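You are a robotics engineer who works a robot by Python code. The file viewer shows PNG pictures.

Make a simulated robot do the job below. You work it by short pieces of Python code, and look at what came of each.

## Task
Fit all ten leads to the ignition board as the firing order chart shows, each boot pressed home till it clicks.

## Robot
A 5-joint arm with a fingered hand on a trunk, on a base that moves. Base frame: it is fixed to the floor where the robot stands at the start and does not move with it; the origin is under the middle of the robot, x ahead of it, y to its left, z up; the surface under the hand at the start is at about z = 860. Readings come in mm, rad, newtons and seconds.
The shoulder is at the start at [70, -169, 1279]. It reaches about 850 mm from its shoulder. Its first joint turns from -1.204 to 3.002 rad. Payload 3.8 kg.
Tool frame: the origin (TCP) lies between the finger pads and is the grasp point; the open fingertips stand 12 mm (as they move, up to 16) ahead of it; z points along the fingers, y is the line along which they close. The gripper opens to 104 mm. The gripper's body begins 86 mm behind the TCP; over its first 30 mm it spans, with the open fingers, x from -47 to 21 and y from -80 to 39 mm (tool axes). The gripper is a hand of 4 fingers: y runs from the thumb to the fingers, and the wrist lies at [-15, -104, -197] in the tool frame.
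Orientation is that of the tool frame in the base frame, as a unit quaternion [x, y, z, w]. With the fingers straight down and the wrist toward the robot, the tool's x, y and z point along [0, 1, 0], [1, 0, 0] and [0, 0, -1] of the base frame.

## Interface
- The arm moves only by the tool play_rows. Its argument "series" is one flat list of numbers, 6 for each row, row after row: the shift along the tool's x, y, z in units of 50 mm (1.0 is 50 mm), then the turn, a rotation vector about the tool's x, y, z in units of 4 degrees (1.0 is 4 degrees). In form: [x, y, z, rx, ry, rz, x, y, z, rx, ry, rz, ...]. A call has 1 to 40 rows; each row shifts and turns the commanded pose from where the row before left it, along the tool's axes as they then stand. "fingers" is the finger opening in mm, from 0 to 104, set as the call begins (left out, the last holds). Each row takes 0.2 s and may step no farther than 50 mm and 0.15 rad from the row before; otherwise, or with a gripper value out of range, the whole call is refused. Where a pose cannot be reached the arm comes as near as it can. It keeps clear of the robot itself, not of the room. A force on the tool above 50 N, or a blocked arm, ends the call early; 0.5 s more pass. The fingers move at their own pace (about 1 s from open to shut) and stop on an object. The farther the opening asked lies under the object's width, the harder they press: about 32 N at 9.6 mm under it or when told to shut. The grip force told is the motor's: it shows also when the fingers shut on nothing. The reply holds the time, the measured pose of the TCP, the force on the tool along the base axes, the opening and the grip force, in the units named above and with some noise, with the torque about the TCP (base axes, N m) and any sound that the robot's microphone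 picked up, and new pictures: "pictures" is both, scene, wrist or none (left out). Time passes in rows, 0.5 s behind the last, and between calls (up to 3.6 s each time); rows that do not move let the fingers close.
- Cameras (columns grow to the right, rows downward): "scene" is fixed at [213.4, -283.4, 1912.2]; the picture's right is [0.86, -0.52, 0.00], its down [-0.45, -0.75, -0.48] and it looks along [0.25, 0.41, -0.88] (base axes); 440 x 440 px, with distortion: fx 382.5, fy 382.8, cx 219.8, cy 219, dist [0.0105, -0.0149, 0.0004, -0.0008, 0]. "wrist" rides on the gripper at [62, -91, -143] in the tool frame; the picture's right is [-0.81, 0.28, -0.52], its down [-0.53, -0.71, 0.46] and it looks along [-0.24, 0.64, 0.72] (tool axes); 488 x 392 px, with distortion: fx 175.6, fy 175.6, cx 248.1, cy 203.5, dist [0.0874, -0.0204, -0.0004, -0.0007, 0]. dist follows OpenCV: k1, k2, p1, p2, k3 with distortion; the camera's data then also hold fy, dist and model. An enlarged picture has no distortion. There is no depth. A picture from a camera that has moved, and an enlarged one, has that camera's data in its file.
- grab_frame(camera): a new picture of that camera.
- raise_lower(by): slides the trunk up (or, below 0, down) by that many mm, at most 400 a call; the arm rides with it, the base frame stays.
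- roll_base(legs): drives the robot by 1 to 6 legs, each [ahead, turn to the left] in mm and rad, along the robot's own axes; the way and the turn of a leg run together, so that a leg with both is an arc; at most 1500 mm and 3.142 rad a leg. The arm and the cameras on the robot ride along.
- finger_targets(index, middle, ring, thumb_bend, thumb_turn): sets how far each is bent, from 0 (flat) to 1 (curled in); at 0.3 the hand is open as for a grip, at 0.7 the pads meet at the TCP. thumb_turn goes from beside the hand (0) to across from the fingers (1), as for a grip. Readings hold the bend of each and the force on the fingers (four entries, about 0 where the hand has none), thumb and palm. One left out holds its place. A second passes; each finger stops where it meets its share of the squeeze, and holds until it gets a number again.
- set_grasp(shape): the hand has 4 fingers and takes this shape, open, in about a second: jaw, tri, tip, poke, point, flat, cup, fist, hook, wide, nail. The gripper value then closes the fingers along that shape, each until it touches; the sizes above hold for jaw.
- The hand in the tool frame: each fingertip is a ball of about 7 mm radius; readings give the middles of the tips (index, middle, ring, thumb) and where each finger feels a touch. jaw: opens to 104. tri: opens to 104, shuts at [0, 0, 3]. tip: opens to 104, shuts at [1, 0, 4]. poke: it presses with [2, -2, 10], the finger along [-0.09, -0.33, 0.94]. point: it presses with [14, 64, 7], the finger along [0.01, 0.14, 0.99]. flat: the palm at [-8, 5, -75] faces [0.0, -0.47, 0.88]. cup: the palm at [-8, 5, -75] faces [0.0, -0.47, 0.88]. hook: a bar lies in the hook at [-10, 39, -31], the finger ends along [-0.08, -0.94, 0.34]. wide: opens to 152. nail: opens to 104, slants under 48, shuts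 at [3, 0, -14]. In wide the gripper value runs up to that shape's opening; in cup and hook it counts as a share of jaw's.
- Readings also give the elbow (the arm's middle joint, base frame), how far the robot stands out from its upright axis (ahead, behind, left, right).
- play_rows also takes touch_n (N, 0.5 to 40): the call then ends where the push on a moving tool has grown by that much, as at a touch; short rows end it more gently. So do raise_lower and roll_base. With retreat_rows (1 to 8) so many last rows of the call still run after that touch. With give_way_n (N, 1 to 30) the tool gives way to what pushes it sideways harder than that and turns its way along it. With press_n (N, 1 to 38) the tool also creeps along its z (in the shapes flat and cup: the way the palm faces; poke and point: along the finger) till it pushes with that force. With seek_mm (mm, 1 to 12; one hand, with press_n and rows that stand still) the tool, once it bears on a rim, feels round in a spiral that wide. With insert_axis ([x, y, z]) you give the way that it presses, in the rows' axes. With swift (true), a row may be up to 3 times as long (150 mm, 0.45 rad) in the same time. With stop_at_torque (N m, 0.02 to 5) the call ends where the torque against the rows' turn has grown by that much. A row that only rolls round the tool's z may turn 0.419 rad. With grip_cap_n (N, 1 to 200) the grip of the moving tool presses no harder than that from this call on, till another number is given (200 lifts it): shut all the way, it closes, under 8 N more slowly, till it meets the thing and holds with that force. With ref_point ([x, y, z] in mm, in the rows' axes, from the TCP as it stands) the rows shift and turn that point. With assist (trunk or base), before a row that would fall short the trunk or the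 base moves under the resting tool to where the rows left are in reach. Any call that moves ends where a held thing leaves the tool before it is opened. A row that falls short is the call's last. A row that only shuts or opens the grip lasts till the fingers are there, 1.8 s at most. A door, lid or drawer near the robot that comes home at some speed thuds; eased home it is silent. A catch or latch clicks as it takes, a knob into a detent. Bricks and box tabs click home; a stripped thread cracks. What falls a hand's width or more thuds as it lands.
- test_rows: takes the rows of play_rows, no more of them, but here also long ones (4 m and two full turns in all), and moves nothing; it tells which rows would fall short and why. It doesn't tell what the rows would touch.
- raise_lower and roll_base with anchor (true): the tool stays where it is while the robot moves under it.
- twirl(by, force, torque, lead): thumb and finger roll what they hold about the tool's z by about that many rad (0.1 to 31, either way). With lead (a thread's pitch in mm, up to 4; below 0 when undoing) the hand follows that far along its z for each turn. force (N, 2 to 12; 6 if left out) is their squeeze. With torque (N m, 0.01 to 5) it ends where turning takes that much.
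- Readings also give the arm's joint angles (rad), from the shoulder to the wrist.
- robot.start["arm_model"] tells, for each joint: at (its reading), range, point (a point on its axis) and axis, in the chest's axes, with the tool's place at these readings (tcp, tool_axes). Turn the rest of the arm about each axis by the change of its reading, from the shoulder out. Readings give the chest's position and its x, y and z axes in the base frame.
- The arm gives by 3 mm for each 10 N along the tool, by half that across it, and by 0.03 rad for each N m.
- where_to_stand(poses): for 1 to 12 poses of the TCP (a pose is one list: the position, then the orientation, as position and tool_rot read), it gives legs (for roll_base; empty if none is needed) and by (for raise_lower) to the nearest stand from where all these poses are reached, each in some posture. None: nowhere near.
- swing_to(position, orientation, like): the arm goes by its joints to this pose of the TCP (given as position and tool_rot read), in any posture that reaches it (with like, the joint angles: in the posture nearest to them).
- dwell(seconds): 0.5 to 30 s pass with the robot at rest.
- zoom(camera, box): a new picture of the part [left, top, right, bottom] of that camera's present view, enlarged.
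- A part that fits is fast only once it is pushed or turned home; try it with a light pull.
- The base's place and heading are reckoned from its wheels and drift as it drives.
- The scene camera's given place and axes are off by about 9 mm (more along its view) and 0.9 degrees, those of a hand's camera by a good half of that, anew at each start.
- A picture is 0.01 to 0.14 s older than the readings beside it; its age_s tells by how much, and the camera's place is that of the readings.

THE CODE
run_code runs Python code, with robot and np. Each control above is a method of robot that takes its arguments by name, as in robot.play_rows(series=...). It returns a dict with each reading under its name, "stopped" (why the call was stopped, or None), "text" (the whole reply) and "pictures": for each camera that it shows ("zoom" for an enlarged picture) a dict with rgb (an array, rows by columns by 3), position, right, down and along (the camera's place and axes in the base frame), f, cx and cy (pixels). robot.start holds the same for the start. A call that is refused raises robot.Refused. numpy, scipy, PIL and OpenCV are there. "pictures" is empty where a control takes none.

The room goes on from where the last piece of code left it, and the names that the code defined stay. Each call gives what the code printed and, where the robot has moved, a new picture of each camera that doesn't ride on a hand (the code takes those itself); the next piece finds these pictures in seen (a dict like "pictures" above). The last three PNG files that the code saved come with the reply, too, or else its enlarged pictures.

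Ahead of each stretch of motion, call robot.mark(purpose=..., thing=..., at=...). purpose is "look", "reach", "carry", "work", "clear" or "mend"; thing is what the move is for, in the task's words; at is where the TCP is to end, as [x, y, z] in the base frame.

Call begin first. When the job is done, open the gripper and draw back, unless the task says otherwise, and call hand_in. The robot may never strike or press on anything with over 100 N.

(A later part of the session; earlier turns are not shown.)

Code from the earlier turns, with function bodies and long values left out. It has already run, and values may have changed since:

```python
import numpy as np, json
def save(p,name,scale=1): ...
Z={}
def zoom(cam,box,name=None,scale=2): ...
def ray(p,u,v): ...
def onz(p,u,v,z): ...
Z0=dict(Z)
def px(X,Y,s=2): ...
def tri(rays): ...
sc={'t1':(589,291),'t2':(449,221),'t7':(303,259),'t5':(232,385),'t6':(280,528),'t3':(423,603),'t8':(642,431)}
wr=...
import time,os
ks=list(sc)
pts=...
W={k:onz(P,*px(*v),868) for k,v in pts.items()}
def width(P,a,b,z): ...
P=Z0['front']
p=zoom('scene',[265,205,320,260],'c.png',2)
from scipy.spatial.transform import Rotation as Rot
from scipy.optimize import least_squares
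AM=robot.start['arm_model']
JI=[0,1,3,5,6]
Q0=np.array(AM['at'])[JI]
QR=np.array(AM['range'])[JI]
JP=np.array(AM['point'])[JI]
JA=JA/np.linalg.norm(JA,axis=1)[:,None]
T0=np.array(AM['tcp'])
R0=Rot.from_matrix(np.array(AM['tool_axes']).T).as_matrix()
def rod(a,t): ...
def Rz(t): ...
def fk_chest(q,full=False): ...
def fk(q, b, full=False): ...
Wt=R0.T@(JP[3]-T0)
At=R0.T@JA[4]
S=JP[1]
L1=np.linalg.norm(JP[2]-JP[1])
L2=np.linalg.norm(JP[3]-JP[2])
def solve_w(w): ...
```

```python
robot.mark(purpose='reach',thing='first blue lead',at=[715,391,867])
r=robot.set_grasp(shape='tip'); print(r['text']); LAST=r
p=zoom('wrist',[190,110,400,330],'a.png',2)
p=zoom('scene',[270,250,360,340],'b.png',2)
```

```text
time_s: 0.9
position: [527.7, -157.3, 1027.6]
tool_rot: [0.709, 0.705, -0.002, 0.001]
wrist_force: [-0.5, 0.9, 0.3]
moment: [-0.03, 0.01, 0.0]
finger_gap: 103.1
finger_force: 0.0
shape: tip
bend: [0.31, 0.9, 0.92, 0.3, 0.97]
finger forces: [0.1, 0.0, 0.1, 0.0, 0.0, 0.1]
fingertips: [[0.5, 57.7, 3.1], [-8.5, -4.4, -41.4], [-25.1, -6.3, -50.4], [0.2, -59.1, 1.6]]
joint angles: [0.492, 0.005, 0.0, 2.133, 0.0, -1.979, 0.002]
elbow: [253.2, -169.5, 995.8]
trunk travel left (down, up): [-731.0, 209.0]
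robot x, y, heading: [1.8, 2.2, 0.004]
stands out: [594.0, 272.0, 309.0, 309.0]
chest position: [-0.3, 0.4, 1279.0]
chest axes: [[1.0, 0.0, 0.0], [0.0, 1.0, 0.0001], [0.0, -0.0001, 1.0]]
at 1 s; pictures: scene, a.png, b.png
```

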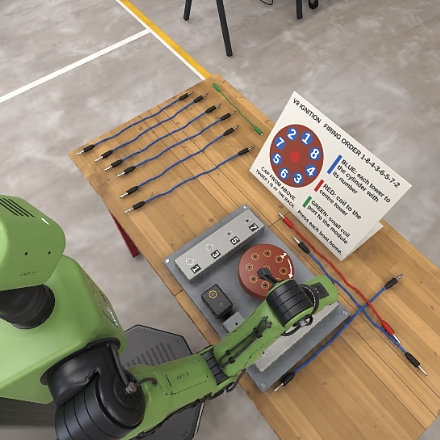

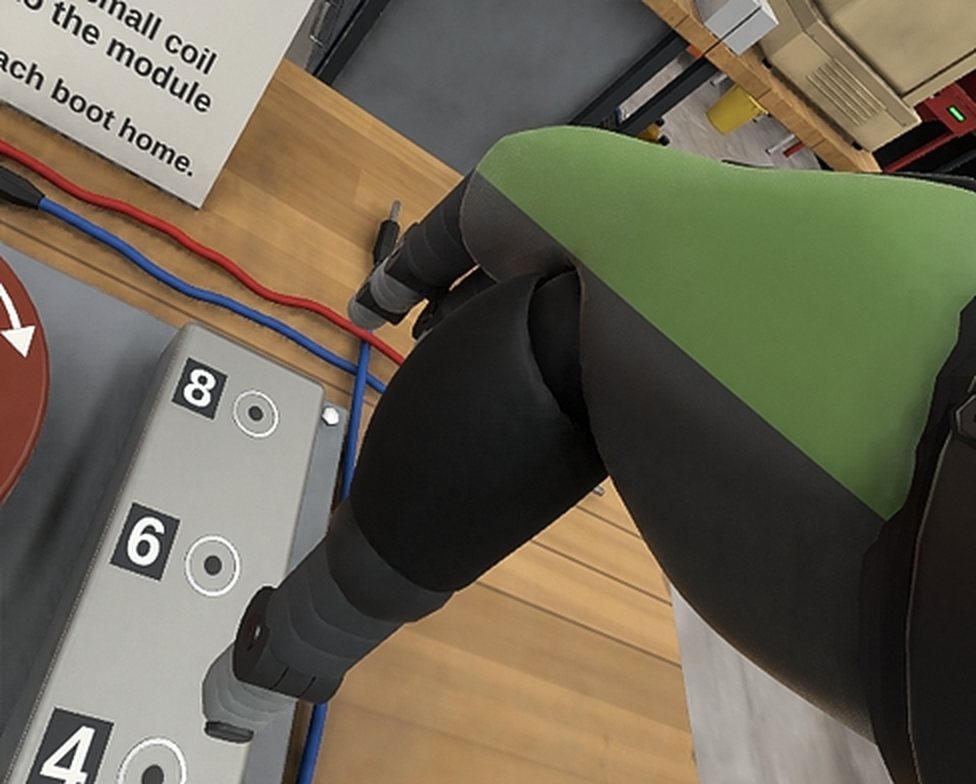

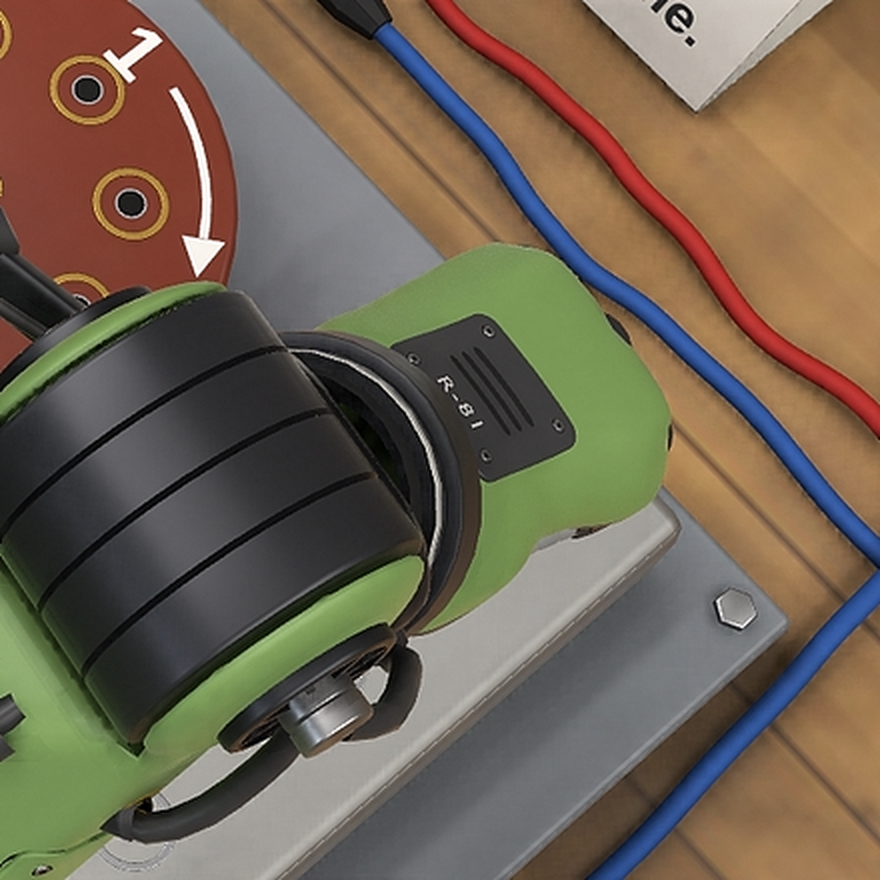

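```python
def rodv(a,t):
    K=np.array([[0,-a[2],a[1]],[a[2],0,-a[0]],[-a[1],a[0],0]])
    return np.eye(3)[None]+np.sin(t)[:,None,None]*K+(1-np.cos(t))[:,None,None]*(K@K)
def fkv(q):
    n=len(q);R=np.tile(np.eye(3),(n,1,1));t=np.zeros((n,3));pts=[];axs=[]
    for i in range(5):
        pts.append(R@JP[i]+t);axs.append(R@JA[i])
        Ri=rodv(JA[i],q[:,i]-Q0[i]);t=t+np.einsum('nij,nj->ni',R,JP[i]-Ri@JP[i]);R=R@Ri
    return R@T0+t,R@R0,np.stack(pts,1),np.stack(axs,1)
def library(up,n=150000,seed=0,m=0.08):
    # all postures in which the world's up is 'up' in the tool frame
    rng=np.random.default_rng(seed)
    q=np.zeros((n,5));q[:,:3]=QR[:3,0]+m+rng.random((n,3))*(QR[:3,1]-QR[:3,0]-2*m)
    _,_,_,ax=fkv(q);nrm=ax[:,3];a0=ax[:,4];b0=np.cross(nrm,a0)
    s=At@up;A=a0[:,2];B=b0[:,2];rr=np.hypot(A,B);ok=rr>abs(s)
    out=[]
    for sg in(1,-1):
        qq=q[ok].copy();t=np.arctan2(B[ok],A[ok])+sg*np.arccos(s/rr[ok]);t=(t+np.pi)%(2*np.pi)-np.pi
        qq[:,3]=t;qq=qq[np.abs(t)<2.0-m]
        _,R,_,ax=fkv(qq);a=ax[:,4];u=R@up;z=np.array([0,0,1.])
        u1=u-a*(u*a).sum(1)[:,None];z1=z-a*a[:,2:3]
        qq[:,4]=np.arctan2((np.cross(u1,z1)*a).sum(1),(u1*z1).sum(1))
        out.append(qq[np.abs(qq[:,4])<3.0-m])
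    q=np.vstack(out);t,R,pts,ax=fkv(q)
    return dict(q=q,t=t,R=R,pts=pts)
def pvec(al): return np.array([np.sin(np.radians(al)),0,np.cos(np.radians(al))])
def uppick(al): a=np.radians(abs(al));return np.array([np.sign(al)*np.cos(a),0,-np.sin(a)])
TA=np.radians(6.5); TO=np.array([277.,0]);TX=np.array([np.cos(TA),np.sin(TA)]);TY=np.array([-np.sin(TA),np.cos(TA)])
def tdist(xy):
    d=np.atleast_2d(xy)[:,:2]-TO;X=d@TX;Y=d@TY
    return np.hypot(np.maximum(np.maximum(-X,X-645),0),np.maximum(np.abs(Y)-707,0))
LEG=np.array([250,670.])
def stands(L,al,pos,paz,clear=200):
    p=L['R']@pvec(al);th=np.radians(paz)-np.arctan2(p[:,1],p[:,0]);th=(th+np.pi)%(2*np.pi)-np.pi
    c,s=np.cos(th),np.sin(th);t=L['t']
    b=np.c_[pos[0]-(c*t[:,0]-s*t[:,1]),pos[1]-(s*t[:,0]+c*t[:,1]),th,pos[2]-t[:,2]]
    ez=L['pts'][:,2,2]+b[:,3]
    ok=(b[:,3]<1470)&(b[:,3]>1000)&(tdist(b)>clear)&(np.linalg.norm(b[:,:2]-LEG,axis=1)>380)&(ez>990)
    return b[ok],L['q'][ok]
LIB={al:library(uppick(al)) for al in(55,65,-35,-45)}
cases={'L1 far':((715,391,867),1),'L1 near':((318,383,867),181),'L6 far':((660,726,867),6),'L6 near':((270,683,867),186),
'red left':((685,80,867),95),'red right':((720,-309,867),-85),'b7 right':((722,-402,867),-83),'b8 far':((816,-228,867),7),'b8 near':((425,-276,867),187),
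'green left':((799,698,866),93),'green right':((811,450,866),-87)}
for k,(pos,paz) in cases.items():
    for al in LIB:
        b,q=stands(LIB[al],al,pos,paz)
        if len(b)==0: print(k,al,'none');continue
        i=np.argmin(np.hypot(b[:,0],b[:,1])+100*np.abs(b[:,2]))
        print(k,al,len(b),'nearest',b[i,:2].round(0),np.degrees(b[i,2]).round(0),b[i,3].round(0),q[i])
```

```text
L1 far 55 16299 nearest [ 0. 17.] 97.0 1186.0 [ 0.51  0.99  0.78 -1.86  2.69]
L1 far 65 18478 nearest [ 0. -4.] 102.0 1121.0 [ 0.73  1.14  0.56 -1.9   2.45]
L1 far -35 15314 nearest [-3.  2.] 30.0 1232.0 [ 1.11 -0.22  0.12 -0.15 -1.28]
L1 far -45 12479 nearest [ 13. -16.] 26.0 1117.0 [ 1.13 -0.31  0.56 -0.75 -1.19]
L1 near 55 8841 nearest [13.  5.] 76.0 1073.0 [-0.53  2.08  2.13  0.18  2.39]
L1 near 65 8230 nearest [-9.  1.] 74.0 1053.0 [-0.49  2.26  2.14  0.14  2.41]
L1 near -35 18035 nearest [13. -2.] 87.0 1075.0 [-1.03  2.48  1.36  1.72 -0.81]
L1 near -45 15884 nearest [ 51. 135.] 45.0 1416.0 [ 0.8  -0.23  0.12 -1.9   2.31]
L6 far 55 30195 nearest [ 43. 176.] 123.0 1057.0 [ 0.68  1.31  0.48 -1.91  2.58]
L6 far 65 28429 nearest [ 54. 189.] 122.0 1099.0 [ 0.8   1.26  0.36 -1.88  2.5 ]
L6 far -35 21320 nearest [3. 5.] 99.0 1051.0 [ 1.22  0.78  0.35 -0.59 -0.89]
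L6 far -45 16638 nearest [18. 24.] 90.0 1003.0 [ 1.46  0.61  0.25 -0.76 -0.95]
L6 near 55 8749 nearest [-20.  19.] 107.0 1012.0 [-0.59  2.04  1.27  0.69  2.62]
L6 near 65 8543 nearest [-5. -4.] 112.0 1112.0 [-0.75  1.98  1.3   0.45  2.48]
L6 near -35 27984 nearest [ 52. 168.] 110.0 1024.0 [-0.92  2.24  1.12  1.92 -0.61]
L6 near -45 27839 nearest [ 42. 134.] 110.0 1052.0 [-1.07  2.33  0.94  1.92 -0.59]
red left 55 10673 nearest [-0. -5.] 47.0 1156.0 [-0.74  1.89  1.77 -0.26  2.81]
red left 65 11483 nearest [ 4. -3.] 50.0 1211.0 [-0.91  1.97  1.75 -0.38  2.83]
red left -35 18200 nearest [18. -1.] 66.0 1055.0 [-0.77  1.73  0.68  1.92 -0.25]
red left -45 18452 nearest [15. -4.] 61.0 1016.0 [-0.79  1.93  0.74  1.89 -0.1 ]
red right 55 20600 nearest [58. 99.] 56.0 1083.0 [ 0.77  1.36  0.16 -1.92  2.81]
red right 65 20488 nearest [1111.  205.] 1.0 1459.0 [-1.06  0.42  0.68 -0.32 -2.77]
red right -35 12716 nearest [ 6. -4.] 41.0 1221.0 [-0.21  1.12  1.51 -1.32  0.54]
red right -45 12489 nearest [ 3. -4.] 34.0 1236.0 [ 0.06  0.94  1.46 -1.24  0.32]
b7 right 55 21792 nearest [ 46. -17.] 58.0 1083.0 [ 0.77  1.36  0.16 -1.92  2.81]
b7 right 65 21724 nearest [73. -2.] 48.0 1165.0 [ 0.88  1.17  0.13 -1.85  2.78]
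b7 right -35 14052 nearest [-9.  4.] 31.0 1180.0 [ 0.08  1.05  1.36 -1.11  0.18]
b7 right -45 13976 nearest [-5.  3.] 22.0 1207.0 [ 0.38  0.79  1.26 -1.06 -0.1 ]
b8 far 55 8686 nearest [-7.  7.] 41.0 1242.0 [ 0.34  0.87  1.04 -1.21  2.13]
b8 far 65 7956 nearest [-5.  3.] 38.0 1156.0 [ 0.6   0.87  1.07 -1.52  1.81]
b8 far -35 18400 nearest [-5.  1.] 49.0 1157.0 [-0.48  1.41  0.66  0.93  0.23]
b8 far -45 15444 nearest [-0.  2.] 40.0 1014.0 [-0.56  1.81  0.77  1.01  0.65]
b8 near 55 18816 nearest [0. 3.] 9.0 1115.0 [-1.04  2.43  1.37  1.43  1.32]
b8 near 65 19034 nearest [-3.  5.] 4.0 1066.0 [-0.85  2.48  1.48  1.36  1.29]
b8 near -35 8757 nearest [ 4. -2.] 39.0 1448.0 [ 0.19  0.54  0.66 -1.9   1.37]
b8 near -45 6334 nearest [13. 21.] 34.0 1464.0 [ 0.09  0.52  0.89 -1.85  1.47]
green left 55 8590 nearest [ 62. 106.] 79.0 1025.0 [ 1.49  0.64  0.12 -0.77  0.92]
green left 65 8852 nearest [ 60. 111.] 91.0 1039.0 [ 1.38  0.89  0.26 -0.96  0.87]
green left -35 24543 nearest [1071.  510.] -24.0 1458.0 [-1.05 -0.32  1.25 -1.27  2.14]
green left -45 24919 nearest [542. 957.] -43.0 1415.0 [ 0.8  -0.23  0.12 -1.9   2.31]
green right 55 26339 nearest [ 317. 1054.] 19.0 1206.0 [ 0.55  0.96  0.68 -1.92  2.83]
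green right 65 24563 nearest [ 409. 1019.] 5.0 1328.0 [ 0.44  0.67  0.86 -1.91  2.84]
green right -35 30175 nearest [ 57. 158.] 104.0 1162.0 [ 0.33  1.18  0.49 -1.53  0.56]
green right -45 26407 nearest [52. 98.] 111.0 1061.0 [ 0.58  1.38  0.34 -1.49  0.45]
at 1 s; pictures: none, as the robot has not moved
```

```python
LIB[55]=library(uppick(55),n=600000); LIB[-35]=library(uppick(-35),n=600000)
ILIB={55:library(-pvec(55),n=400000),-35:library(-pvec(-35),n=400000)}
def fam_pick(al,pos,paz,bxy,tol=12):
    b,q=stands(LIB[al],al,pos,paz,clear=150)
    ok=np.linalg.norm(b[:,:2]-bxy,axis=1)<tol;b=b[ok];q=q[ok]
    o=np.argsort(b[:,2]);last=None
    for i in o:
        if last is None or np.abs(q[i]-q[last]).max()>0.2:
            print('   hd %4.0f z %4.0f'%(np.degrees(b[i,2]),b[i,3]),q[i]);last=i
for bxy in [np.array([0,0.]),np.array([30,150.])]:
  print('BASE',bxy)
  for k,(pos,paz) in {'L1 near':((318,383,867),181),'L4 near':((326,572,867),187),'L6 near':((270,683,867),186),'tail90':((500,290,867),90),'tail60':((600,280,867),60),'tail120':((400,270,867),120)}.items():
    print(' ',k);fam_pick(55,pos,paz,bxy,20)
def fam_ins(al,pos,bxy):
    L=ILIB[al];t=L['t'];d=np.array(pos[:2])-bxy
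    ok=np.abs(np.hypot(t[:,0],t[:,1])-np.linalg.norm(d))<6
    th=np.arctan2(d[1],d[0])-np.arctan2(t[:,1],t[:,0]);cz=pos[2]-t[:,2]
    ok&=(cz<1470)&(cz>1050)&(L['pts'][:,2,2]+cz>1030)
    a=L['R']@At;az=np.degrees((np.arctan2(a[:,1],a[:,0])+th+np.pi)%(2*np.pi)-np.pi)
    return np.degrees(th[ok]),cz[ok],az[ok],L['q'][ok]
th,cz,az,q=fam_ins(55,(512,-21,975),np.array([0,0.]))
for z in [1100,1200,1300,1400]:
    print('z',z)
    for hd in range(-10,131,15):
        m=np.where((abs(cz-z)<15)&(abs(th-hd)<3))[0];s='';used=[]
        for i in m:
            if all(np.abs(q[i]-q[j]).max()>0.6 for j in used): used.append(i);s+=' | a=%4.0f %s'%(az[i],np.round(q[i],1))
        print('  hd',hd,s)
```

```text
5 z 1411 [-0.53  0.5   1.78 -0.43  1.44]
   hd   75 z 1363 [-0.59  0.7   1.91 -0.51  1.65]
   hd   75 z 1458 [-0.49  0.44  1.58 -0.27  1.39]
   hd   75 z 1398 [-0.54  0.55  1.82 -0.46  1.5 ]
   hd   75 z 1327 [-0.61  0.77  2.05 -0.63  1.72]
   hd   75 z 1426 [-0.52  0.5   1.72 -0.37  1.44]
   hd   75 z 1336 [-0.6   0.76  2.01 -0.6   1.71]
   hd   75 z 1455 [-0.5   0.47  1.59 -0.27  1.41]
   hd   76 z 1394 [-0.57  0.65  1.8  -0.41  1.59]
   hd   76 z 1456 [-0.49  0.45  1.59 -0.28  1.39]
   hd   76 z 1351 [-0.59  0.74  1.95 -0.55  1.69]
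   hd   76 z 1423 [-0.52  0.52  1.72 -0.38  1.46]
   hd   76 z 1354 [-0.58  0.69  1.96 -0.57  1.64]
   hd   76 z 1424 [-0.52  0.53  1.71 -0.37  1.47]
BASE [ 30. 150.]
  L1 near
   hd   57 z 1023 [-0.37  2.2   2.4   0.27  2.35]
   hd   60 z 1101 [-0.61  2.06  2.39  0.1   2.13]
   hd   66 z 1176 [-0.83  1.84  2.35 -0.01  1.9 ]
   hd   73 z 1242 [-0.95  1.62  2.18  0.07  1.73]
   hd   82 z 1291 [-1.02  1.39  2.07  0.09  1.6 ]
   hd   90 z 1332 [-1.05  1.18  1.96  0.14  1.52]
   hd   96 z 1372 [-1.06  1.04  1.76  0.29  1.46]
   hd  104 z 1410 [-1.07  0.82  1.64  0.37  1.35]
   hd  110 z 1438 [-1.    0.76  1.43  0.5   1.37]
  L4 near
   hd   82 z 1060 [-0.52  2.09  1.98  0.35  2.39]
   hd   87 z 1161 [-0.71  1.86  2.01  0.18  2.16]
   hd   94 z 1231 [-0.81  1.64  1.89  0.2   2.  ]
   hd  101 z 1290 [-0.87  1.42  1.74  0.26  1.87]
   hd  110 z 1348 [-0.89  1.21  1.5   0.41  1.76]
   hd  118 z 1404 [-0.88  0.98  1.31  0.51  1.64]
   hd  125 z 1429 [-0.82  0.89  1.1   0.62  1.64]
   hd  130 z 1448 [-0.77  0.82  0.9   0.74  1.63]
   hd  135 z 1466 [-0.7   0.74  0.68  0.87  1.61]
  L6 near
   hd   92 z 1013 [-0.45  2.17  1.88  0.34  2.61]
   hd   97 z 1124 [-0.64  1.92  1.86  0.2   2.38]
   hd  105 z 1193 [-0.72  1.72  1.82  0.12  2.25]
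   hd  112 z 1258 [-0.77  1.5   1.61  0.25  2.1 ]
   hd  117 z 1321 [-0.8   1.28  1.51  0.28  1.94]
   hd  125 z 1358 [-0.77  1.14  1.3   0.39  1.9 ]
   hd  131 z 1404 [-0.74  0.98  1.08  0.53  1.81]
   hd  137 z 1446 [-0.68  0.84  0.85  0.67  1.73]
   hd  144 z 1454 [-0.58  0.78  0.52  0.86  1.76]
   hd  148 z 1469 [-0.51  0.71  0.27  1.01  1.71]
   hd  154 z 1458 [ 2.75  2.46  0.12 -1.24 -1.41]
   hd  157 z 1443 [ 2.8   2.48  0.35 -1.41 -1.4 ]
   hd  161 z 1419 [ 2.87  2.48  0.62 -1.58 -1.38]
   hd  165 z 1364 [ 2.88  2.43  0.84 -1.75 -1.29]
  tail90
   hd   41 z 1456 [-0.23  0.12  1.55 -0.46  1.01]
   hd   42 z 1403 [-0.29  0.14  1.78 -0.64  1.04]
   hd   42 z 1465 [-0.22  0.13  1.5  -0.43  1.02]
   hd   42 z 1419 [-0.28  0.14  1.72 -0.58  1.05]
   hd   43 z 1470 [-0.27  0.16  1.51 -0.39  1.07]
   hd   43 z 1403 [-0.32  0.19  1.8  -0.63  1.1 ]
   hd   43 z 1461 [-0.25  0.16  1.53 -0.43  1.07]
   hd   43 z 1414 [-0.31  0.19  1.75 -0.59  1.1 ]
   hd   43 z 1467 [-0.3   0.18  1.54 -0.39  1.09]
   hd   43 z 1390 [-0.34  0.2   1.85 -0.67  1.12]
   hd   43 z 1442 [-0.26  0.18  1.61 -0.5   1.09]
   hd   43 z 1365 [-0.31  0.2   1.92 -0.76  1.11]
   hd   43 z 1449 [-0.27  0.19  1.59 -0.47  1.1 ]
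   hd   44 z 1397 [-0.29  0.2   1.79 -0.66  1.11]
   hd   44 z 1457 [-0.26  0.19  1.55 -0.44  1.11]
   hd   44 z 1395 [-0.34  0.23  1.83 -0.64  1.15]
   hd   44 z 1467 [-0.26  0.19  1.5  -0.4   1.11]
   hd   44 z 1418 [-0.35  0.24  1.75 -0.55  1.16]
   hd   44 z 1336 [-0.37  0.25  2.06 -0.85  1.18]
   hd   44 z 1464 [-0.26  0.2   1.52 -0.41  1.11]
   hd   44 z 1343 [-0.36  0.25  2.03 -0.82  1.17]
   hd   44 z 1408 [-0.29  0.22  1.75 -0.61  1.14]
   hd   44 z 1461 [-0.27  0.21  1.54 -0.42  1.13]
   hd   44 z 1354 [-0.33  0.24  1.97 -0.8   1.16]
   hd   44 z 1419 [-0.28  0.22  1.7  -0.57  1.14]
   hd   44 z 1351 [-0.4   0.29  2.02 -0.78  1.22]
   hd   44 z 1463 [-0.29  0.22  1.54 -0.4   1.15]
   hd   44 z 1372 [-0.35  0.26  1.92 -0.72  1.18]
   hd   45 z 1448 [-0.26  0.21  1.58 -0.47  1.13]
   hd   45 z 1337 [-0.34  0.25  2.03 -0.85  1.18]
   hd   45 z 1460 [-0.24  0.21  1.52 -0.43  1.13]
   hd   45 z 1419 [-0.33  0.25  1.73 -0.55  1.18]
   hd   45 z 1326 [-0.35  0.26  2.08 -0.89  1.19]
   hd   45 z 1429 [-0.35  0.27  1.7  -0.51  1.19]
   hd   45 z 1332 [-0.39  0.29  2.08 -0.85  1.22]
   hd   45 z 1420 [-0.27  0.22  1.69 -0.57  1.14]
   hd   45 z 1334 [-0.37  0.28  2.06 -0.85  1.21]
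   hd   45 z 1463 [-0.29  0.23  1.53 -0.4   1.16]
   hd   45 z 1418 [-0.36  0.28  1.75 -0.54  1.21]
   hd   45 z 1338 [-0.35  0.27  2.04 -0.85  1.2 ]
   hd   45 z 1423 [-0.26  0.22  1.67 -0.56  1.15]
   hd   45 z 1319 [-0.35  0.27  2.11 -0.91  1.2 ]
   hd   45 z 1451 [-0.28  0.23  1.58 -0.45  1.16]
   hd   45 z 1358 [-0.32  0.26  1.94 -0.78  1.19]
   hd   45 z 1445 [-0.32  0.26  1.62 -0.46  1.19]
   hd   45 z 1328 [-0.41  0.33  2.1  -0.85  1.27]
   hd   45 z 1387 [-0.36  0.29  1.86 -0.66  1.22]
   hd   45 z 1327 [-0.42  0.35  2.11 -0.85  1.28]
   hd   45 z 1427 [-0.31  0.26  1.68 -0.53  1.19]
   hd   45 z 1373 [-0.33  0.28  1.89 -0.72  1.21]
   hd   45 z 1442 [-0.32  0.27  1.63 -0.47  1.21]
   hd   45 z 1358 [-0.34  0.28  1.95 -0.77  1.22]
   hd   45 z 1450 [-0.31  0.27  1.59 -0.44  1.2 ]
   hd   46 z 1309 [-0.35  0.29  2.14 -0.95  1.23]
   hd   46 z 1362 [-0.32  0.28  1.92 -0.76  1.21]
   hd   46 z 1469 [-0.27  0.25  1.49 -0.38  1.18]
   hd   46 z 1327 [-0.39  0.33  2.09 -0.86  1.27]
   hd   46 z 1445 [-0.26  0.25  1.58 -0.48  1.18]
   hd   46 z 1393 [-0.36  0.31  1.83 -0.64  1.25]
   hd   46 z 1323 [-0.38  0.33  2.1  -0.88  1.27]
   hd   46 z 1427 [-0.28  0.26  1.65 -0.54  1.19]
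   hd   46 z 1377 [-0.35  0.31  1.88 -0.7   1.25]
   hd   46 z 1468 [-0.24  0.24  1.47 -0.39  1.17]
   hd   46 z 1308 [-0.38  0.33  2.15 -0.94  1.27]
   hd   46 z 1388 [-0.32  0.29  1.83 -0.67  1.22]
   hd   46 z 1337 [-0.43  0.39  2.06 -0.8   1.34]
   hd   46 z 1399 [-0.37  0.34  1.81 -0.6   1.28]
   hd   47 z 1306 [-0.38  0.35  2.16 -0.95  1.3 ]
   hd   47 z 1409 [-0.31  0.3   1.73 -0.59  1.24]
   hd   47 z 1339 [-0.36  0.34  2.02 -0.83  1.29]
   hd   47 z 1422 [-0.31  0.31  1.68 -0.54  1.25]
   hd   47 z 1328 [-0.43  0.42  2.09 -0.83  1.37]
   hd   47 z 1399 [-0.35  0.35  1.79 -0.61  1.3 ]
   hd   47 z 1282 [-0.44  0.46  2.26 -1.    1.42]
   hd   48 z 1330 [-0.37  0.38  2.05 -0.86  1.33]
   hd   48 z 1389 [-0.34  0.36  1.81 -0.65  1.31]
   hd   48 z 1319 [-0.44  0.46  2.11 -0.86  1.43]
   hd   48 z 1373 [-0.36  0.38  1.88 -0.7   1.33]
   hd   48 z 1316 [-0.43  0.46  2.12 -0.87  1.43]
   hd   49 z 1367 [-0.39  0.43  1.91 -0.7   1.39]
   hd   49 z 1279 [-0.47  0.53  2.26 -0.99  1.5 ]
   hd   49 z 1360 [-0.37  0.41  1.93 -0.74  1.37]
   hd   49 z 1298 [-0.48  0.56  2.19 -0.9   1.53]
   hd   51 z 1259 [-0.52  0.73  2.31 -1.01  1.74]
   hd   53 z 1223 [-0.6   0.99  2.41 -1.08  2.02]
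   hd   53 z 1266 [-0.51  0.76  2.26 -0.99  1.77]
   hd   53 z 1217 [-0.62  1.09  2.4  -1.07  2.13]
   hd   53 z 1243 [-0.49  0.72  2.36 -1.11  1.74]
   hd   53 z 1223 [-0.57  0.91  2.42 -1.12  1.94]
   hd   54 z 1274 [-0.49  0.73  2.22 -0.98  1.75]
   hd   54 z 1220 [-0.57  0.94  2.43 -1.14  1.98]
  tail60
   hd   56 z 1223 [-0.32  0.89  2.21 -1.46  2.19]
   hd   61 z 1228 [-0.53  1.07  2.28 -1.47  2.5 ]
   hd   64 z 1235 [-0.68  1.2   2.29 -1.46  2.73]
  tail120
   hd   50 z 1225 [-0.82  1.24  2.43 -0.62  1.89]
   hd   53 z 1280 [-0.88  0.93  2.33 -0.52  1.6 ]
   hd   57 z 1328 [-0.84  0.84  2.13 -0.38  1.57]
   hd   60 z 1375 [-0.85  0.64  2.01 -0.27  1.41]
   hd   64 z 1432 [-0.78  0.54  1.76 -0.11  1.37]
z 1100
  hd -10 
  hd 5 
  hd 20  | a=  95 [-0.3  2.   2.1  0.7  0.3]
  hd 35  | a= 149 [-0.7  2.2  1.5  1.7 -0.4]
  hd 50 
  hd 65 
  hd 80 
  hd 95 
  hd 110 
  hd 125 
z 1200
  hd -10 
  hd 5 
  hd 20 
  hd 35  | a= 133 [-0.7  2.   1.6  1.3 -0.3]
  hd 50 
  hd 65 
  hd 80 
  hd 95 
  hd 110 
  hd 125 
z 1300
  hd -10 
  hd 5 
  hd 20 
  hd 35  | a=  93 [-0.8  1.6  1.9  0.5 -0.2] | a=  38 [-0.5  0.9  2.4 -0.7 -0.3]
  hd 50 
  hd 65 
  hd 80 
  hd 95 
  hd 110 
  hd 125 
z 1400
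  hd -10 
  hd 5 
  hd 20  | a=  19 [-0.2 -0.1  2.  -0.7 -1.3]
  hd 35  | a=  49 [-0.6  0.8  2.1 -0.3 -0.5]
  hd 50  | a= 102 [-0.9  1.4  1.6  0.8 -0.4]
  hd 65 
  hd 80 
  hd 95 
  hd 110 
  hd 125
at 1 s; pictures: none, as the robot has not moved
```

```python
G=np.array([0.5,0,4.5])   # pinch point in the tool frame
def Rpick(al,paz):
    pw=np.array([np.cos(np.radians(paz)),np.sin(np.radians(paz)),0]);uw=np.array([0,0,1.])
    pt=pvec(al);ut=uppick(al)
    return np.c_[pw,uw,np.cross(pw,uw)]@np.c_[pt,ut,np.cross(pt,ut)].T
def aaz(R): a=R@At;return np.degrees(np.arctan2(a[1],a[0]))
def wrapd(a): return (a+180)%360-180
def solve(res,q0,b0,free=(),m=0.03):
    free=list(free);b0=np.array(b0,float);sc=np.array([300,300,1,300.])
    def un(x):
        b=b0.copy();b[free]=x[5:]*sc[free];return x[:5],b
    def f(x):
        q,b=un(x);t,R=fk(q,b);return np.r_[res(t,R),0.02*(x-x0)]
    lo=np.r_[QR[:,0]+m,np.array([-9,-9,-7,1000/300])[free]];hi=np.r_[QR[:,1]-m,np.array([9,9,7,1485/300])[free]]
    x0=np.clip(np.r_[q0,b0[free]/sc[free]],lo+1e-6,hi-1e-6)
    r=least_squares(f,x0,bounds=(lo,hi),max_nfev=60)
    q,b=un(r.x);return q,b,np.linalg.norm(res(*fk(q,b)))
def res_pose(pos,Rt,g=None,w=200):
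    g=G if g is None else g
    return lambda t,R: np.r_[t+R@g-pos,w*Rot.from_matrix(R@Rt.T).as_rotvec()]
def res_dir(pos,vt,vw,g=None,az=None,waz=3):
    g=G if g is None else g
    def f(t,R):
        r=np.r_[t+R@g-pos,200*(R@vt-vw)]
        return r if az is None else np.r_[r,waz*wrapd(aaz(R)-az)]
    return f
DOWN=np.array([0,0,-1.]);UP=-DOWN
def margin(q): return min((q-QR[:,0]).min(),(QR[:,1]-q).min())
for z in[1279,1340,1400]:
  print('z',z)
  for k,(pos,paz) in {'L1 near':((318,383,867),181),'L4 near':((326,572,867),187),'L6 near':((270,683,867),186),'tail90':((500,290,867),90),'tail60':((600,280,867),60),'tail120':((400,270,867),120),'b8 near':((425,-276,867),187)}.items():
    q,b,e=solve(res_pose(np.array(pos),Rpick(55,paz)),[-0.8,1.2,1.8,0,1.6],[0,0,1.3,z],[2])
    print('  ',k,'hd %.0f'%np.degrees(b[2]),q,'e %.1f'%e)
  for az in[0,20,45,70,95]:
    q,b,e=solve(res_dir(np.array([512,-21,975]),pvec(55),DOWN,az=az),[-0.5,0.8,2.0,-0.3,-0.5],[0,0,.6,z],[2])
    print('   ins az',az,'hd %.0f'%np.degrees(b[2]),q,'e %.1f'%e)
```

```text
z 1279
   L1 near hd 94 [-0.86  1.47  1.82  0.19  1.9 ] e 0.0
   L4 near hd 118 [-0.77  1.39  1.18  0.62  2.06] e 0.0
   L6 near hd 136 [-0.71  1.28  0.78  0.77  2.17] e 0.0
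   tail90 hd 67 [-0.27  0.65  2.08 -1.14  1.78] e 4.8
   tail60 hd 78 [-0.32  0.92  1.9  -1.44  2.47] e 0.0
   tail120 hd 72 [-0.67  0.95  2.23 -0.74  1.86] e 0.0
   b8 near hd 17 [-1.12  2.11  1.51  0.98  1.17] e 67.8
   ins az 0 hd 9 [-0.16 -0.37  2.3  -0.97 -1.56] e 50.1
   ins az 20 hd 17 [-0.11 -0.11  2.4  -1.2  -1.29] e 0.0
   ins az 45 hd 32 [-0.58  1.17  2.44 -0.64 -0.12] e 0.0
   ins az 70 hd 28 [-0.65  1.51  2.21 -0.   -0.06] e 0.0
   ins az 95 hd 31 [-0.71  1.69  1.93  0.58 -0.16] e 0.0
z 1340
   L1 near hd 102 [-0.89  1.23  1.65  0.28  1.77] e 0.0
   L4 near hd 129 [-0.75  1.15  0.88  0.77  1.95] e 0.0
   L6 near hd 147 [-0.61  1.06  0.39  0.93  2.05] e 12.2
   tail90 hd 57 [-0.1   0.31  1.82 -0.94  1.34] e 13.2
   tail60 hd 88 [-0.59  1.    1.75 -1.27  2.82] e 0.0
   tail120 hd 74 [-0.62  0.73  2.04 -0.59  1.66] e 0.0
   b8 near hd 25 [-1.12  1.79  1.47  0.9   1.07] e 103.7
   ins az 0 hd 8 [-0.22 -0.37  2.13 -0.76 -1.56] e 42.8
   ins az 20 hd 19 [-0.22 -0.04  2.26 -0.94 -1.21] e 0.0
   ins az 45 hd 34 [-0.61  0.93  2.29 -0.5  -0.34] e 0.0
   ins az 70 hd 34 [-0.73  1.32  2.09  0.06 -0.23] e 0.0
   ins az 95 hd 37 [-0.82  1.53  1.82  0.6  -0.3 ] e 0.0
z 1400
   L1 near hd 112 [-0.87  1.    1.4   0.42  1.66] e 0.0
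   L4 near hd 141 [-0.63  0.91  0.4   1.    1.84] e 11.6
   L6 near hd 148 [-0.54  0.96  0.37  0.81  1.94] e 35.3
   tail90 hd 20 [ 0.19 -0.36  1.18 -0.55  0.45] e 13.8
   tail60 hd 97 [-0.7   0.95  1.54 -1.11  2.97] e 7.5
   tail120 hd 75 [-0.56  0.58  1.82 -0.43  1.52] e 0.0
   b8 near hd 96 [-1.12  0.43  0.29  1.52  0.75] e 88.4
   ins az 0 hd 6 [-0.23 -0.37  1.93 -0.55 -1.56] e 36.0
   ins az 20 hd 20 [-0.27 -0.02  2.08 -0.71 -1.2 ] e 0.0
   ins az 45 hd 36 [-0.62  0.76  2.11 -0.35 -0.49] e 0.0
   ins az 70 hd 40 [-0.78  1.13  1.93  0.16 -0.37] e 0.0
   ins az 95 hd 45 [-0.9   1.33  1.67  0.68 -0.42] e 0.0
at 1 s; pictures: none, as the robot has not moved
```

```python
p=zoom('scene',[155,250,228,323],'a.png',2); Z0['coil']=p
p=zoom('scene',[205,195,278,268],'b.png',2); Z0['bankfar']=p
p=zoom('scene',[240,325,313,398],'c.png',2); Z0['bankR']=p
```

```text
at 1 s; pictures: a.png, b.png, c.png
```

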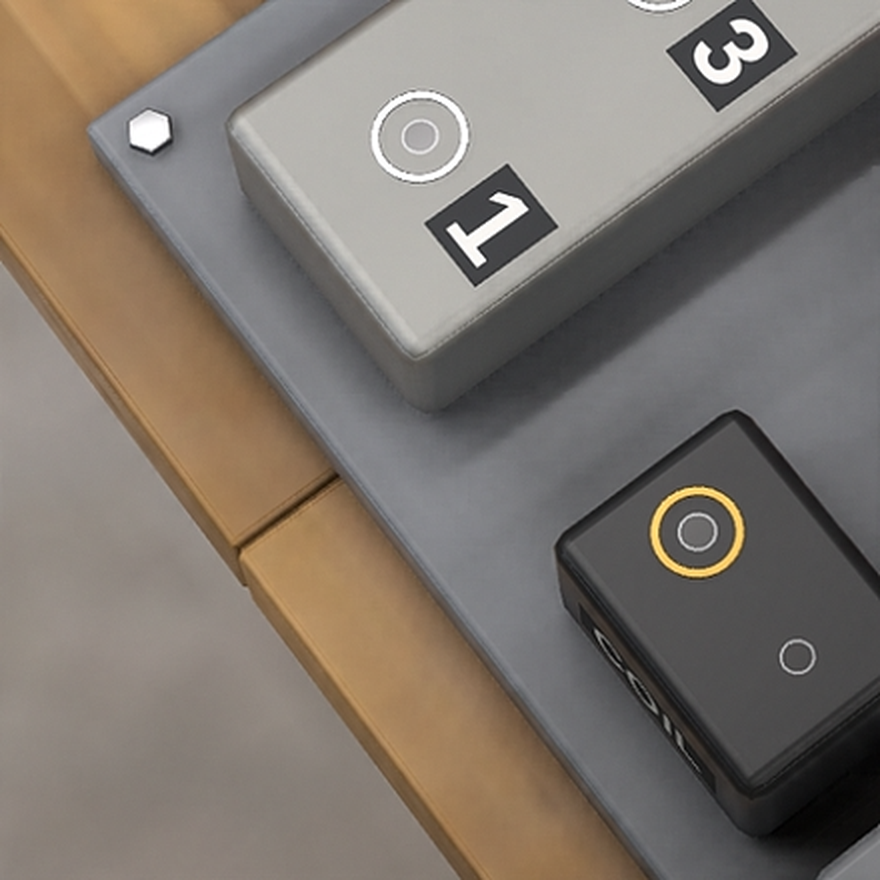

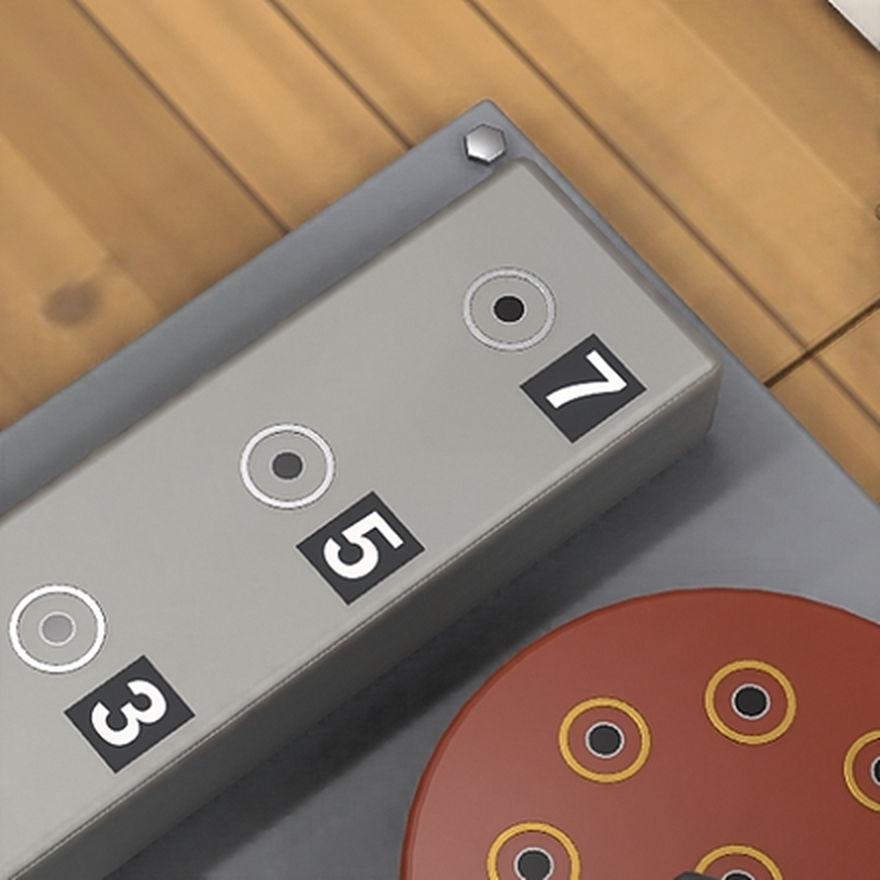

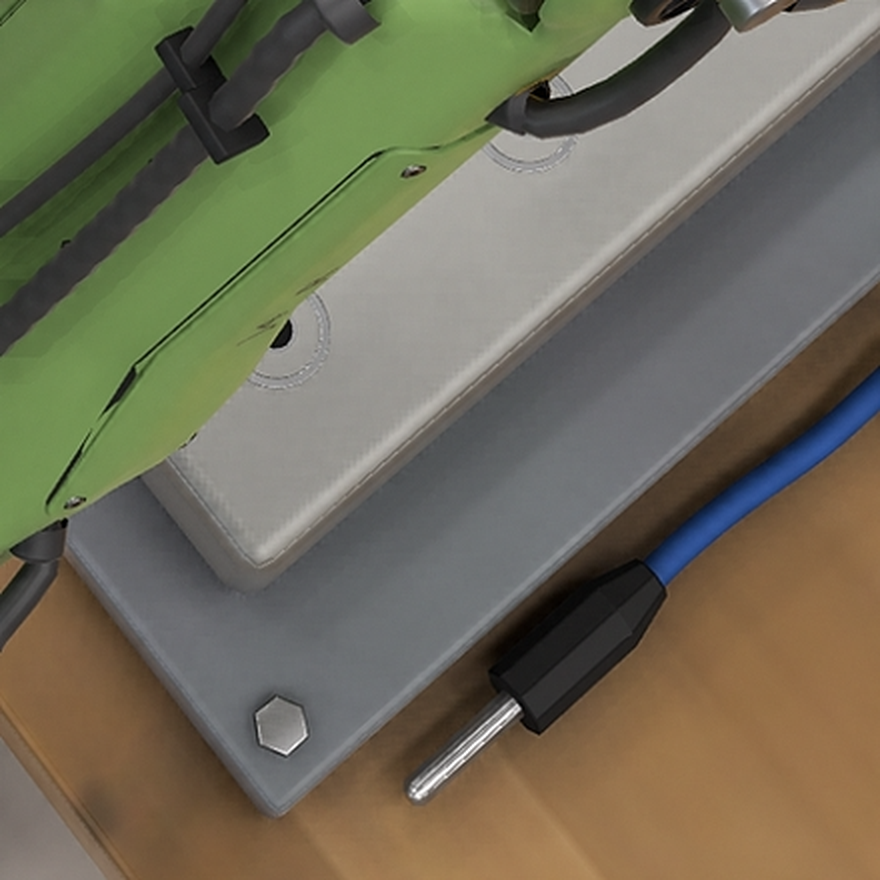

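```python
def height(P,top,bot,zb):
    B=onz(P,*px(*bot),zb);o,d=ray(P,*px(*top))
    s=np.dot(B[:2]-o[:2],d[:2])/np.dot(d[:2],d[:2]);return o+s*d,B
C=Z0['coil']
print('plate',height(C,(87,130),(96,158),860))
print('bank',height(C,(415,355),(428,413),875),height(C,(226,124),(241,196),875),height(Z0['bankfar'],(722,366),(711,432),875))
print('coil',height(C,(750,792),(760,838),875),height(C,(555,550),(566,612),875))
print('cap',height(Z0['cap'],(380,725),(375,789),875))
for z in[915,920]:
  print(z,[onz(C,*px(*v),z) for v in[(420,137),(415,355),(226,124)]],[onz(Z0['bankfar'],*px(*v),z) for v in[(57,629),(287,466),(509,309),(722,366),(525,155)]],[onz(Z0['bankR'],*px(*v),z) for v in[(279,333),(260,566)]])
for z in[920,930]:print(z,[onz(Z0['wbank'],*px(*v),z) for v in[(476,203),(423,390),(349,655)]])
print('coil',[onz(C,*px(*v),930) for v in[(697,531),(797,657),(750,792),(555,550),(735,407)]])
print('chart top',[tri([ray(Z0['a.png'],*px(790,440)),ray(Z0['a.png'],*px(790,440))]) if 0 else None])
S0=robot.start['pictures']['scene']
for h in[1050,1100,1150]: print(h,onz(S0,294,91,h),onz(S0,411.5,185,h))
```

```text
plate (array([291.63, 169.52, 877.69]), array([291.49, 169.54, 860.  ]))
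bank (array([327.45,  65.64, 914.96]), array([327.7 ,  65.55, 875.  ])) (array([316.75, 136.07, 919.05]), array([315.7 , 136.32, 875.  ])) (array([600.28,  98.5 , 910.35]), array([600.91,  97.87, 875.  ]))
coil (array([341.33, -58.86, 915.06]), array([343.07, -59.85, 875.  ])) (array([331.17,   7.69, 921.96]), array([331.64,   7.5 , 875.  ]))
cap (array([470.16, -74.05, 919.59]), array([472.21, -76.57, 875.  ]))
915 [array([354.22, 111.56, 915.  ]), array([327.44,  65.62, 915.  ]), array([317.17, 137.78, 915.  ])] [array([423.66, 120.15, 915.  ]), array([493.09, 128.59, 915.  ]), array([562.6 , 136.97, 915.  ]), array([598.49,  96.73, 915.  ]), array([590.06, 171.69, 915.  ])] [array([ 392.14, -196.82,  915.  ]), array([ 363.42, -232.13,  915.  ])]
920 [array([353.52, 109.58, 920.  ]), array([326.87,  63.87, 920.  ]), array([316.65, 135.66, 920.  ])] [array([422.61, 118.13, 920.  ]), array([491.69, 126.53, 920.  ]), array([560.85, 134.86, 920.  ]), array([596.56,  94.82, 920.  ]), array([588.17, 169.41, 920.  ])] [array([ 391.24, -197.25,  920.  ]), array([ 362.67, -232.38,  920.  ])]
920 [array([ 594.69, -160.45,  920.  ]), array([ 523.85, -169.15,  920.  ]), array([ 452.56, -178.2 ,  920.  ])]
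930 [array([ 588.39, -157.8 ,  930.  ]), array([ 520.36, -166.15,  930.  ]), array([ 451.89, -174.84,  930.  ])]
coil [array([358.98,  -7.08, 930.  ]), array([363.17, -42.41, 930.  ]), array([339.42, -62.22, 930.  ]), array([330.22,   5.33, 930.  ]), array([380.68,  12.95, 930.  ])]
chart top [None]
1050 [ 894.55  391.7  1050.  ] [ 954.64  -58.04 1050.  ]
1100 [ 855.05  352.55 1100.  ] [ 911.66  -71.11 1100.  ]
1150 [ 815.55  313.4  1150.  ] [ 868.67  -84.18 1150.  ]
at 1 s; pictures: none, as the robot has not moved
```

```python
ENV=dict(bo=np.array([477.,-30.]),ba=np.radians(6.94),table=860.,plate=877.,bank=922.,cap=960.,coil=935.,mod=925.,capc=np.array([32.,3.]))
def toB(P):
    P=np.atleast_2d(P);c,s=np.cos(ENV['ba']),np.sin(ENV['ba']);d=P[:,:2]-ENV['bo']
    return np.c_[c*d[:,0]+s*d[:,1],-s*d[:,0]+c*d[:,1],P[:,2]]
def sbox(P,x0,x1,y0,y1,z0,z1):
    d=np.maximum(np.array([x0,y0,z0])-P,P-np.array([x1,y1,z1]))
    return np.linalg.norm(np.maximum(d,0),axis=1)+np.minimum(d.max(1),0)
def scyl(P,c,r,z0,z1):
    d=np.c_[np.linalg.norm(P[:,:2]-c,axis=1)-r,np.maximum(z0-P[:,2],P[:,2]-z1)]
    return np.linalg.norm(np.maximum(d,0),axis=1)+np.minimum(d.max(1),0)
BOOTS={}
def env_sdf(Pw):
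    P=toB(Pw);E=ENV;o={}
    o['table']=sbox(P,-197,460,-680,765,800,E['table'])
    o['plate']=sbox(P,-161,161,-223,223,800,E['plate'])
    o['bankL']=sbox(P,-138,138,112,187,800,E['bank']);o['bankR']=sbox(P,-138,138,-187,-112,800,E['bank'])
    o['cap']=scyl(P,E['capc'],74,800,E['cap'])
    o['coil']=sbox(P,-142,-88,-17,55,800,E['coil']);o['mod']=sbox(P,-142,-88,-90,-30,800,E['mod'])
    n=np.array([-265.,0,140.]);n/=np.linalg.norm(n);d=(P-np.array([258,0,860.]))@n
    o['chart']=np.maximum.reduce([d,P[:,2]-1135,np.abs(P[:,1]-110)-213,P[:,0]-450])
    for k,v in BOOTS.items(): o['boot'+k]=scyl(P,toB(v)[0,:2],7.5,v[2],v[2]+42)
    return o
def seg(a,b,r,n): return [np.r_[np.array(a,float)*(1-t)+np.array(b,float)*t,r] for t in np.linspace(0,1,n)]
def hand_spheres(gap=30):
    h=gap/2+7;s=[];nm=[]
    def add(n,l): s.extend(l);nm.extend([n]*len(l))
    add('tip',[np.r_[0.5,h,4.5,7],np.r_[0.2,-h,3.5,7]])
    add('index',seg((2,h+9,-8),(5,34+h*.3,-28),8,3)+seg((5,34+h*.3,-28),(12,27,-61),9.5,3))
    add('thumb',seg((1,-h-9,-8),(4,-34-h*.5,-42),9,4)+seg((4,-34-h*.5,-42),(5,-35,-85),15,3))
    add('curl',seg((-11,13,-21),(-9,-6,-30),8.5,3)+seg((-30,13,-28),(-26,-8,-38),8.5,3)+seg((-11,13,-21),(-12,27,-61),9,3)+seg((-30,13,-28),(-35,25,-63),9,3))
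    for x in(5,-12,-29): add('palm',seg((x,20,-68),(x,-50,-118),18,4))
    add('cuff',seg(Wt,Wt+At*85,36,3))
    add('cam',[np.r_[62,-91,-143,20],np.r_[35,-85,-145,12]])
    return np.array(s),nm
HS,HN=hand_spheres()
def body(q,b):
    t,R,pts,ax=fk(q,b,True);S_,E_,W_=pts[1],pts[2],pts[3];n=ax[3]
    arm=seg(S_,E_,62,5)+[np.r_[E_+n*20,58],np.r_[E_-n*20,58]]+seg(E_,W_,46,6)+[np.r_[W_+n*14,42],np.r_[W_-n*14,42],np.r_[W_+n*52,16]]
    return np.vstack([np.c_[HS[:,:3]@R.T+t,HS[:,3]],arm]),HN+['upper']*5+['elbow']*2+['fore']*6+['wrist']*3
def clearance(q,b,skip=(),extra=None):
    s,nm=body(q,b)
    if extra is not None:
        t,R=fk(q,b);s=np.vstack([s,np.c_[extra[:,:3]@R.T+t,extra[:,3]]]);nm=nm+['plug']*len(extra)
    o=env_sdf(s[:,:3]);keep=np.array([n not in skip for n in nm]);best=(1e9,)
    for k,v in o.items():
        d=np.where(keep,v-s[:,3],1e9);i=d.argmin()
        if d[i]<best[0]: best=(round(float(d[i]),1),nm[i],k)
    return best
def state(r=None):
    r=LAST if r is None else r
    ca=np.array(r['chest axes']);c=np.array(r['chest position'])
    return np.array(r['joint angles'])[JI],np.array([c[0],c[1],np.arctan2(ca[0,1],ca[0,0]),c[2]])
def pose(r=None):
    r=LAST if r is None else r
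    return np.array(r['position'],float),Rot.from_quat(r['tool_rot']).as_matrix()
def rows_from(poses,p0,R_0):
    out=[];p,R=p0,R_0
    for t,Rn in poses:
        out.append(np.r_[R.T@(t-p)/50,np.degrees(Rot.from_matrix(R.T@Rn).as_rotvec())/4]);p,R=t,Rn
    return np.array(out)
def resample(fn,dmax=42,amax=0.13,ease=True,nmin=1):
    # fn(s)->(t,R), s in 0..1; even steps by the row limits with soft ends
    ss=np.linspace(0,1,81);P=[fn(s) for s in ss]
    c=np.r_[0,np.cumsum([max(np.linalg.norm(P[i+1][0]-P[i][0])/dmax,Rot.from_matrix(P[i][1].T@P[i+1][1]).magnitude()/amax) for i in range(80)])]
    L=c[-1];n=max(nmin,int(np.ceil(L))+(1 if ease and L>1.5 else 0))
    w=np.ones(n)
    if ease and n>2: w[0]=w[-1]=0.5
    u=np.cumsum(w)/w.sum()*L
    return list(np.interp(u,c+np.arange(81)*1e-9,ss))
from scipy.interpolate import CubicSpline
def jpath(qs):
    qs=np.array(qs);d=np.r_[0,np.cumsum(np.linalg.norm(np.diff(qs,axis=0),axis=1)+1e-6)];d/=d[-1]
    if len(qs)==2: return lambda s: qs[0]*(1-s)+qs[1]*s
    from scipy.interpolate import PchipInterpolator
    cs=CubicSpline(d,qs,bc_type='natural');return lambda s: cs(s)
q0,b0=state()
qg,bg,e=solve(res_pose(np.array([318,383,867.]),Rpick(55,181)),[-0.8,1.2,1.8,0,1.6],[0,0,1.3,1279],[2])
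print(qg,np.degrees(bg[2]),clearance(qg,bg,('tip',)))
qh,_,e=solve(res_pose(np.array([318,383,1010.]),Rpick(55,181),w=5),qg,bg);print(qh,e,aaz(fk(qh,bg)[1]),fk(qh,bg)[1].T@UP)
f=jpath([q0,qh])
for s in np.linspace(0,1,9): print(round(s,2),fk(f(s),b0)[0].round(0),clearance(f(s),b0))
for h in np.linspace(0,bg[2],7): print(round(np.degrees(h)),fk(qh,[0,0,h,1279])[0].round(0),clearance(qh,[0,0,h,1279]))
ss=resample(lambda s:fk(f(s),b0));rows=rows_from([fk(f(s),b0) for s in ss],*pose());print(len(rows))
r=robot.test_rows(series=rows.ravel().tolist());print(r['text'])
```

```text
[-0.86  1.47  1.82  0.19  1.9 ] 93.79139553631794 (7.1, 'curl', 'table')
[-0.74  1.69  1.53  1.08  2.2 ] 2.934248987485575 163.9292097237953 [ 0.86 -0.03 -0.51]
0.0 [ 526. -156. 1028.] (56.7, 'elbow', 'mod')
0.12 [ 560. -241.  986.] (54.5, 'tip', 'bankR')
0.25 [ 574. -318.  963.] (84.8, 'tip', 'table')
0.38 [ 574. -373.  958.] (76.1, 'tip', 'table')
0.5 [ 561. -399.  961.] (78.1, 'tip', 'table')
0.62 [ 533. -399.  967.] (83.9, 'tip', 'table')
0.75 [ 488. -381.  973.] (92.3, 'tip', 'table')
0.88 [ 428. -360.  985.] (109.5, 'tip', 'table')
1.0 [ 362. -346. 1012.] (128.5, 'tip', 'bankR')
0 [ 363. -346. 1012.] (128.9, 'tip', 'bankR')
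16 [ 443. -236. 1012.] (79.0, 'curl', 'bankR')
31 [ 490. -108. 1012.] (39.1, 'curl', 'cap')
47 [ 501.   28. 1012.] (30.7, 'curl', 'cap')
63 [ 475.  162. 1012.] (69.0, 'curl', 'bankL')
78 [ 414.  284. 1012.] (130.6, 'thumb', 'bankL')
94 [ 322.  385. 1012.] (130.7, 'curl', 'table')
20
every row is in reach
fingertips at the last pose, as now bent (base frame): [[415.0, -322.0, 1010.0], [373.0, -385.0, 1026.0], [375.0, -400.0, 1016.0], [306.0, -364.0, 1013.0]]
at 1 s; pictures: scene
```

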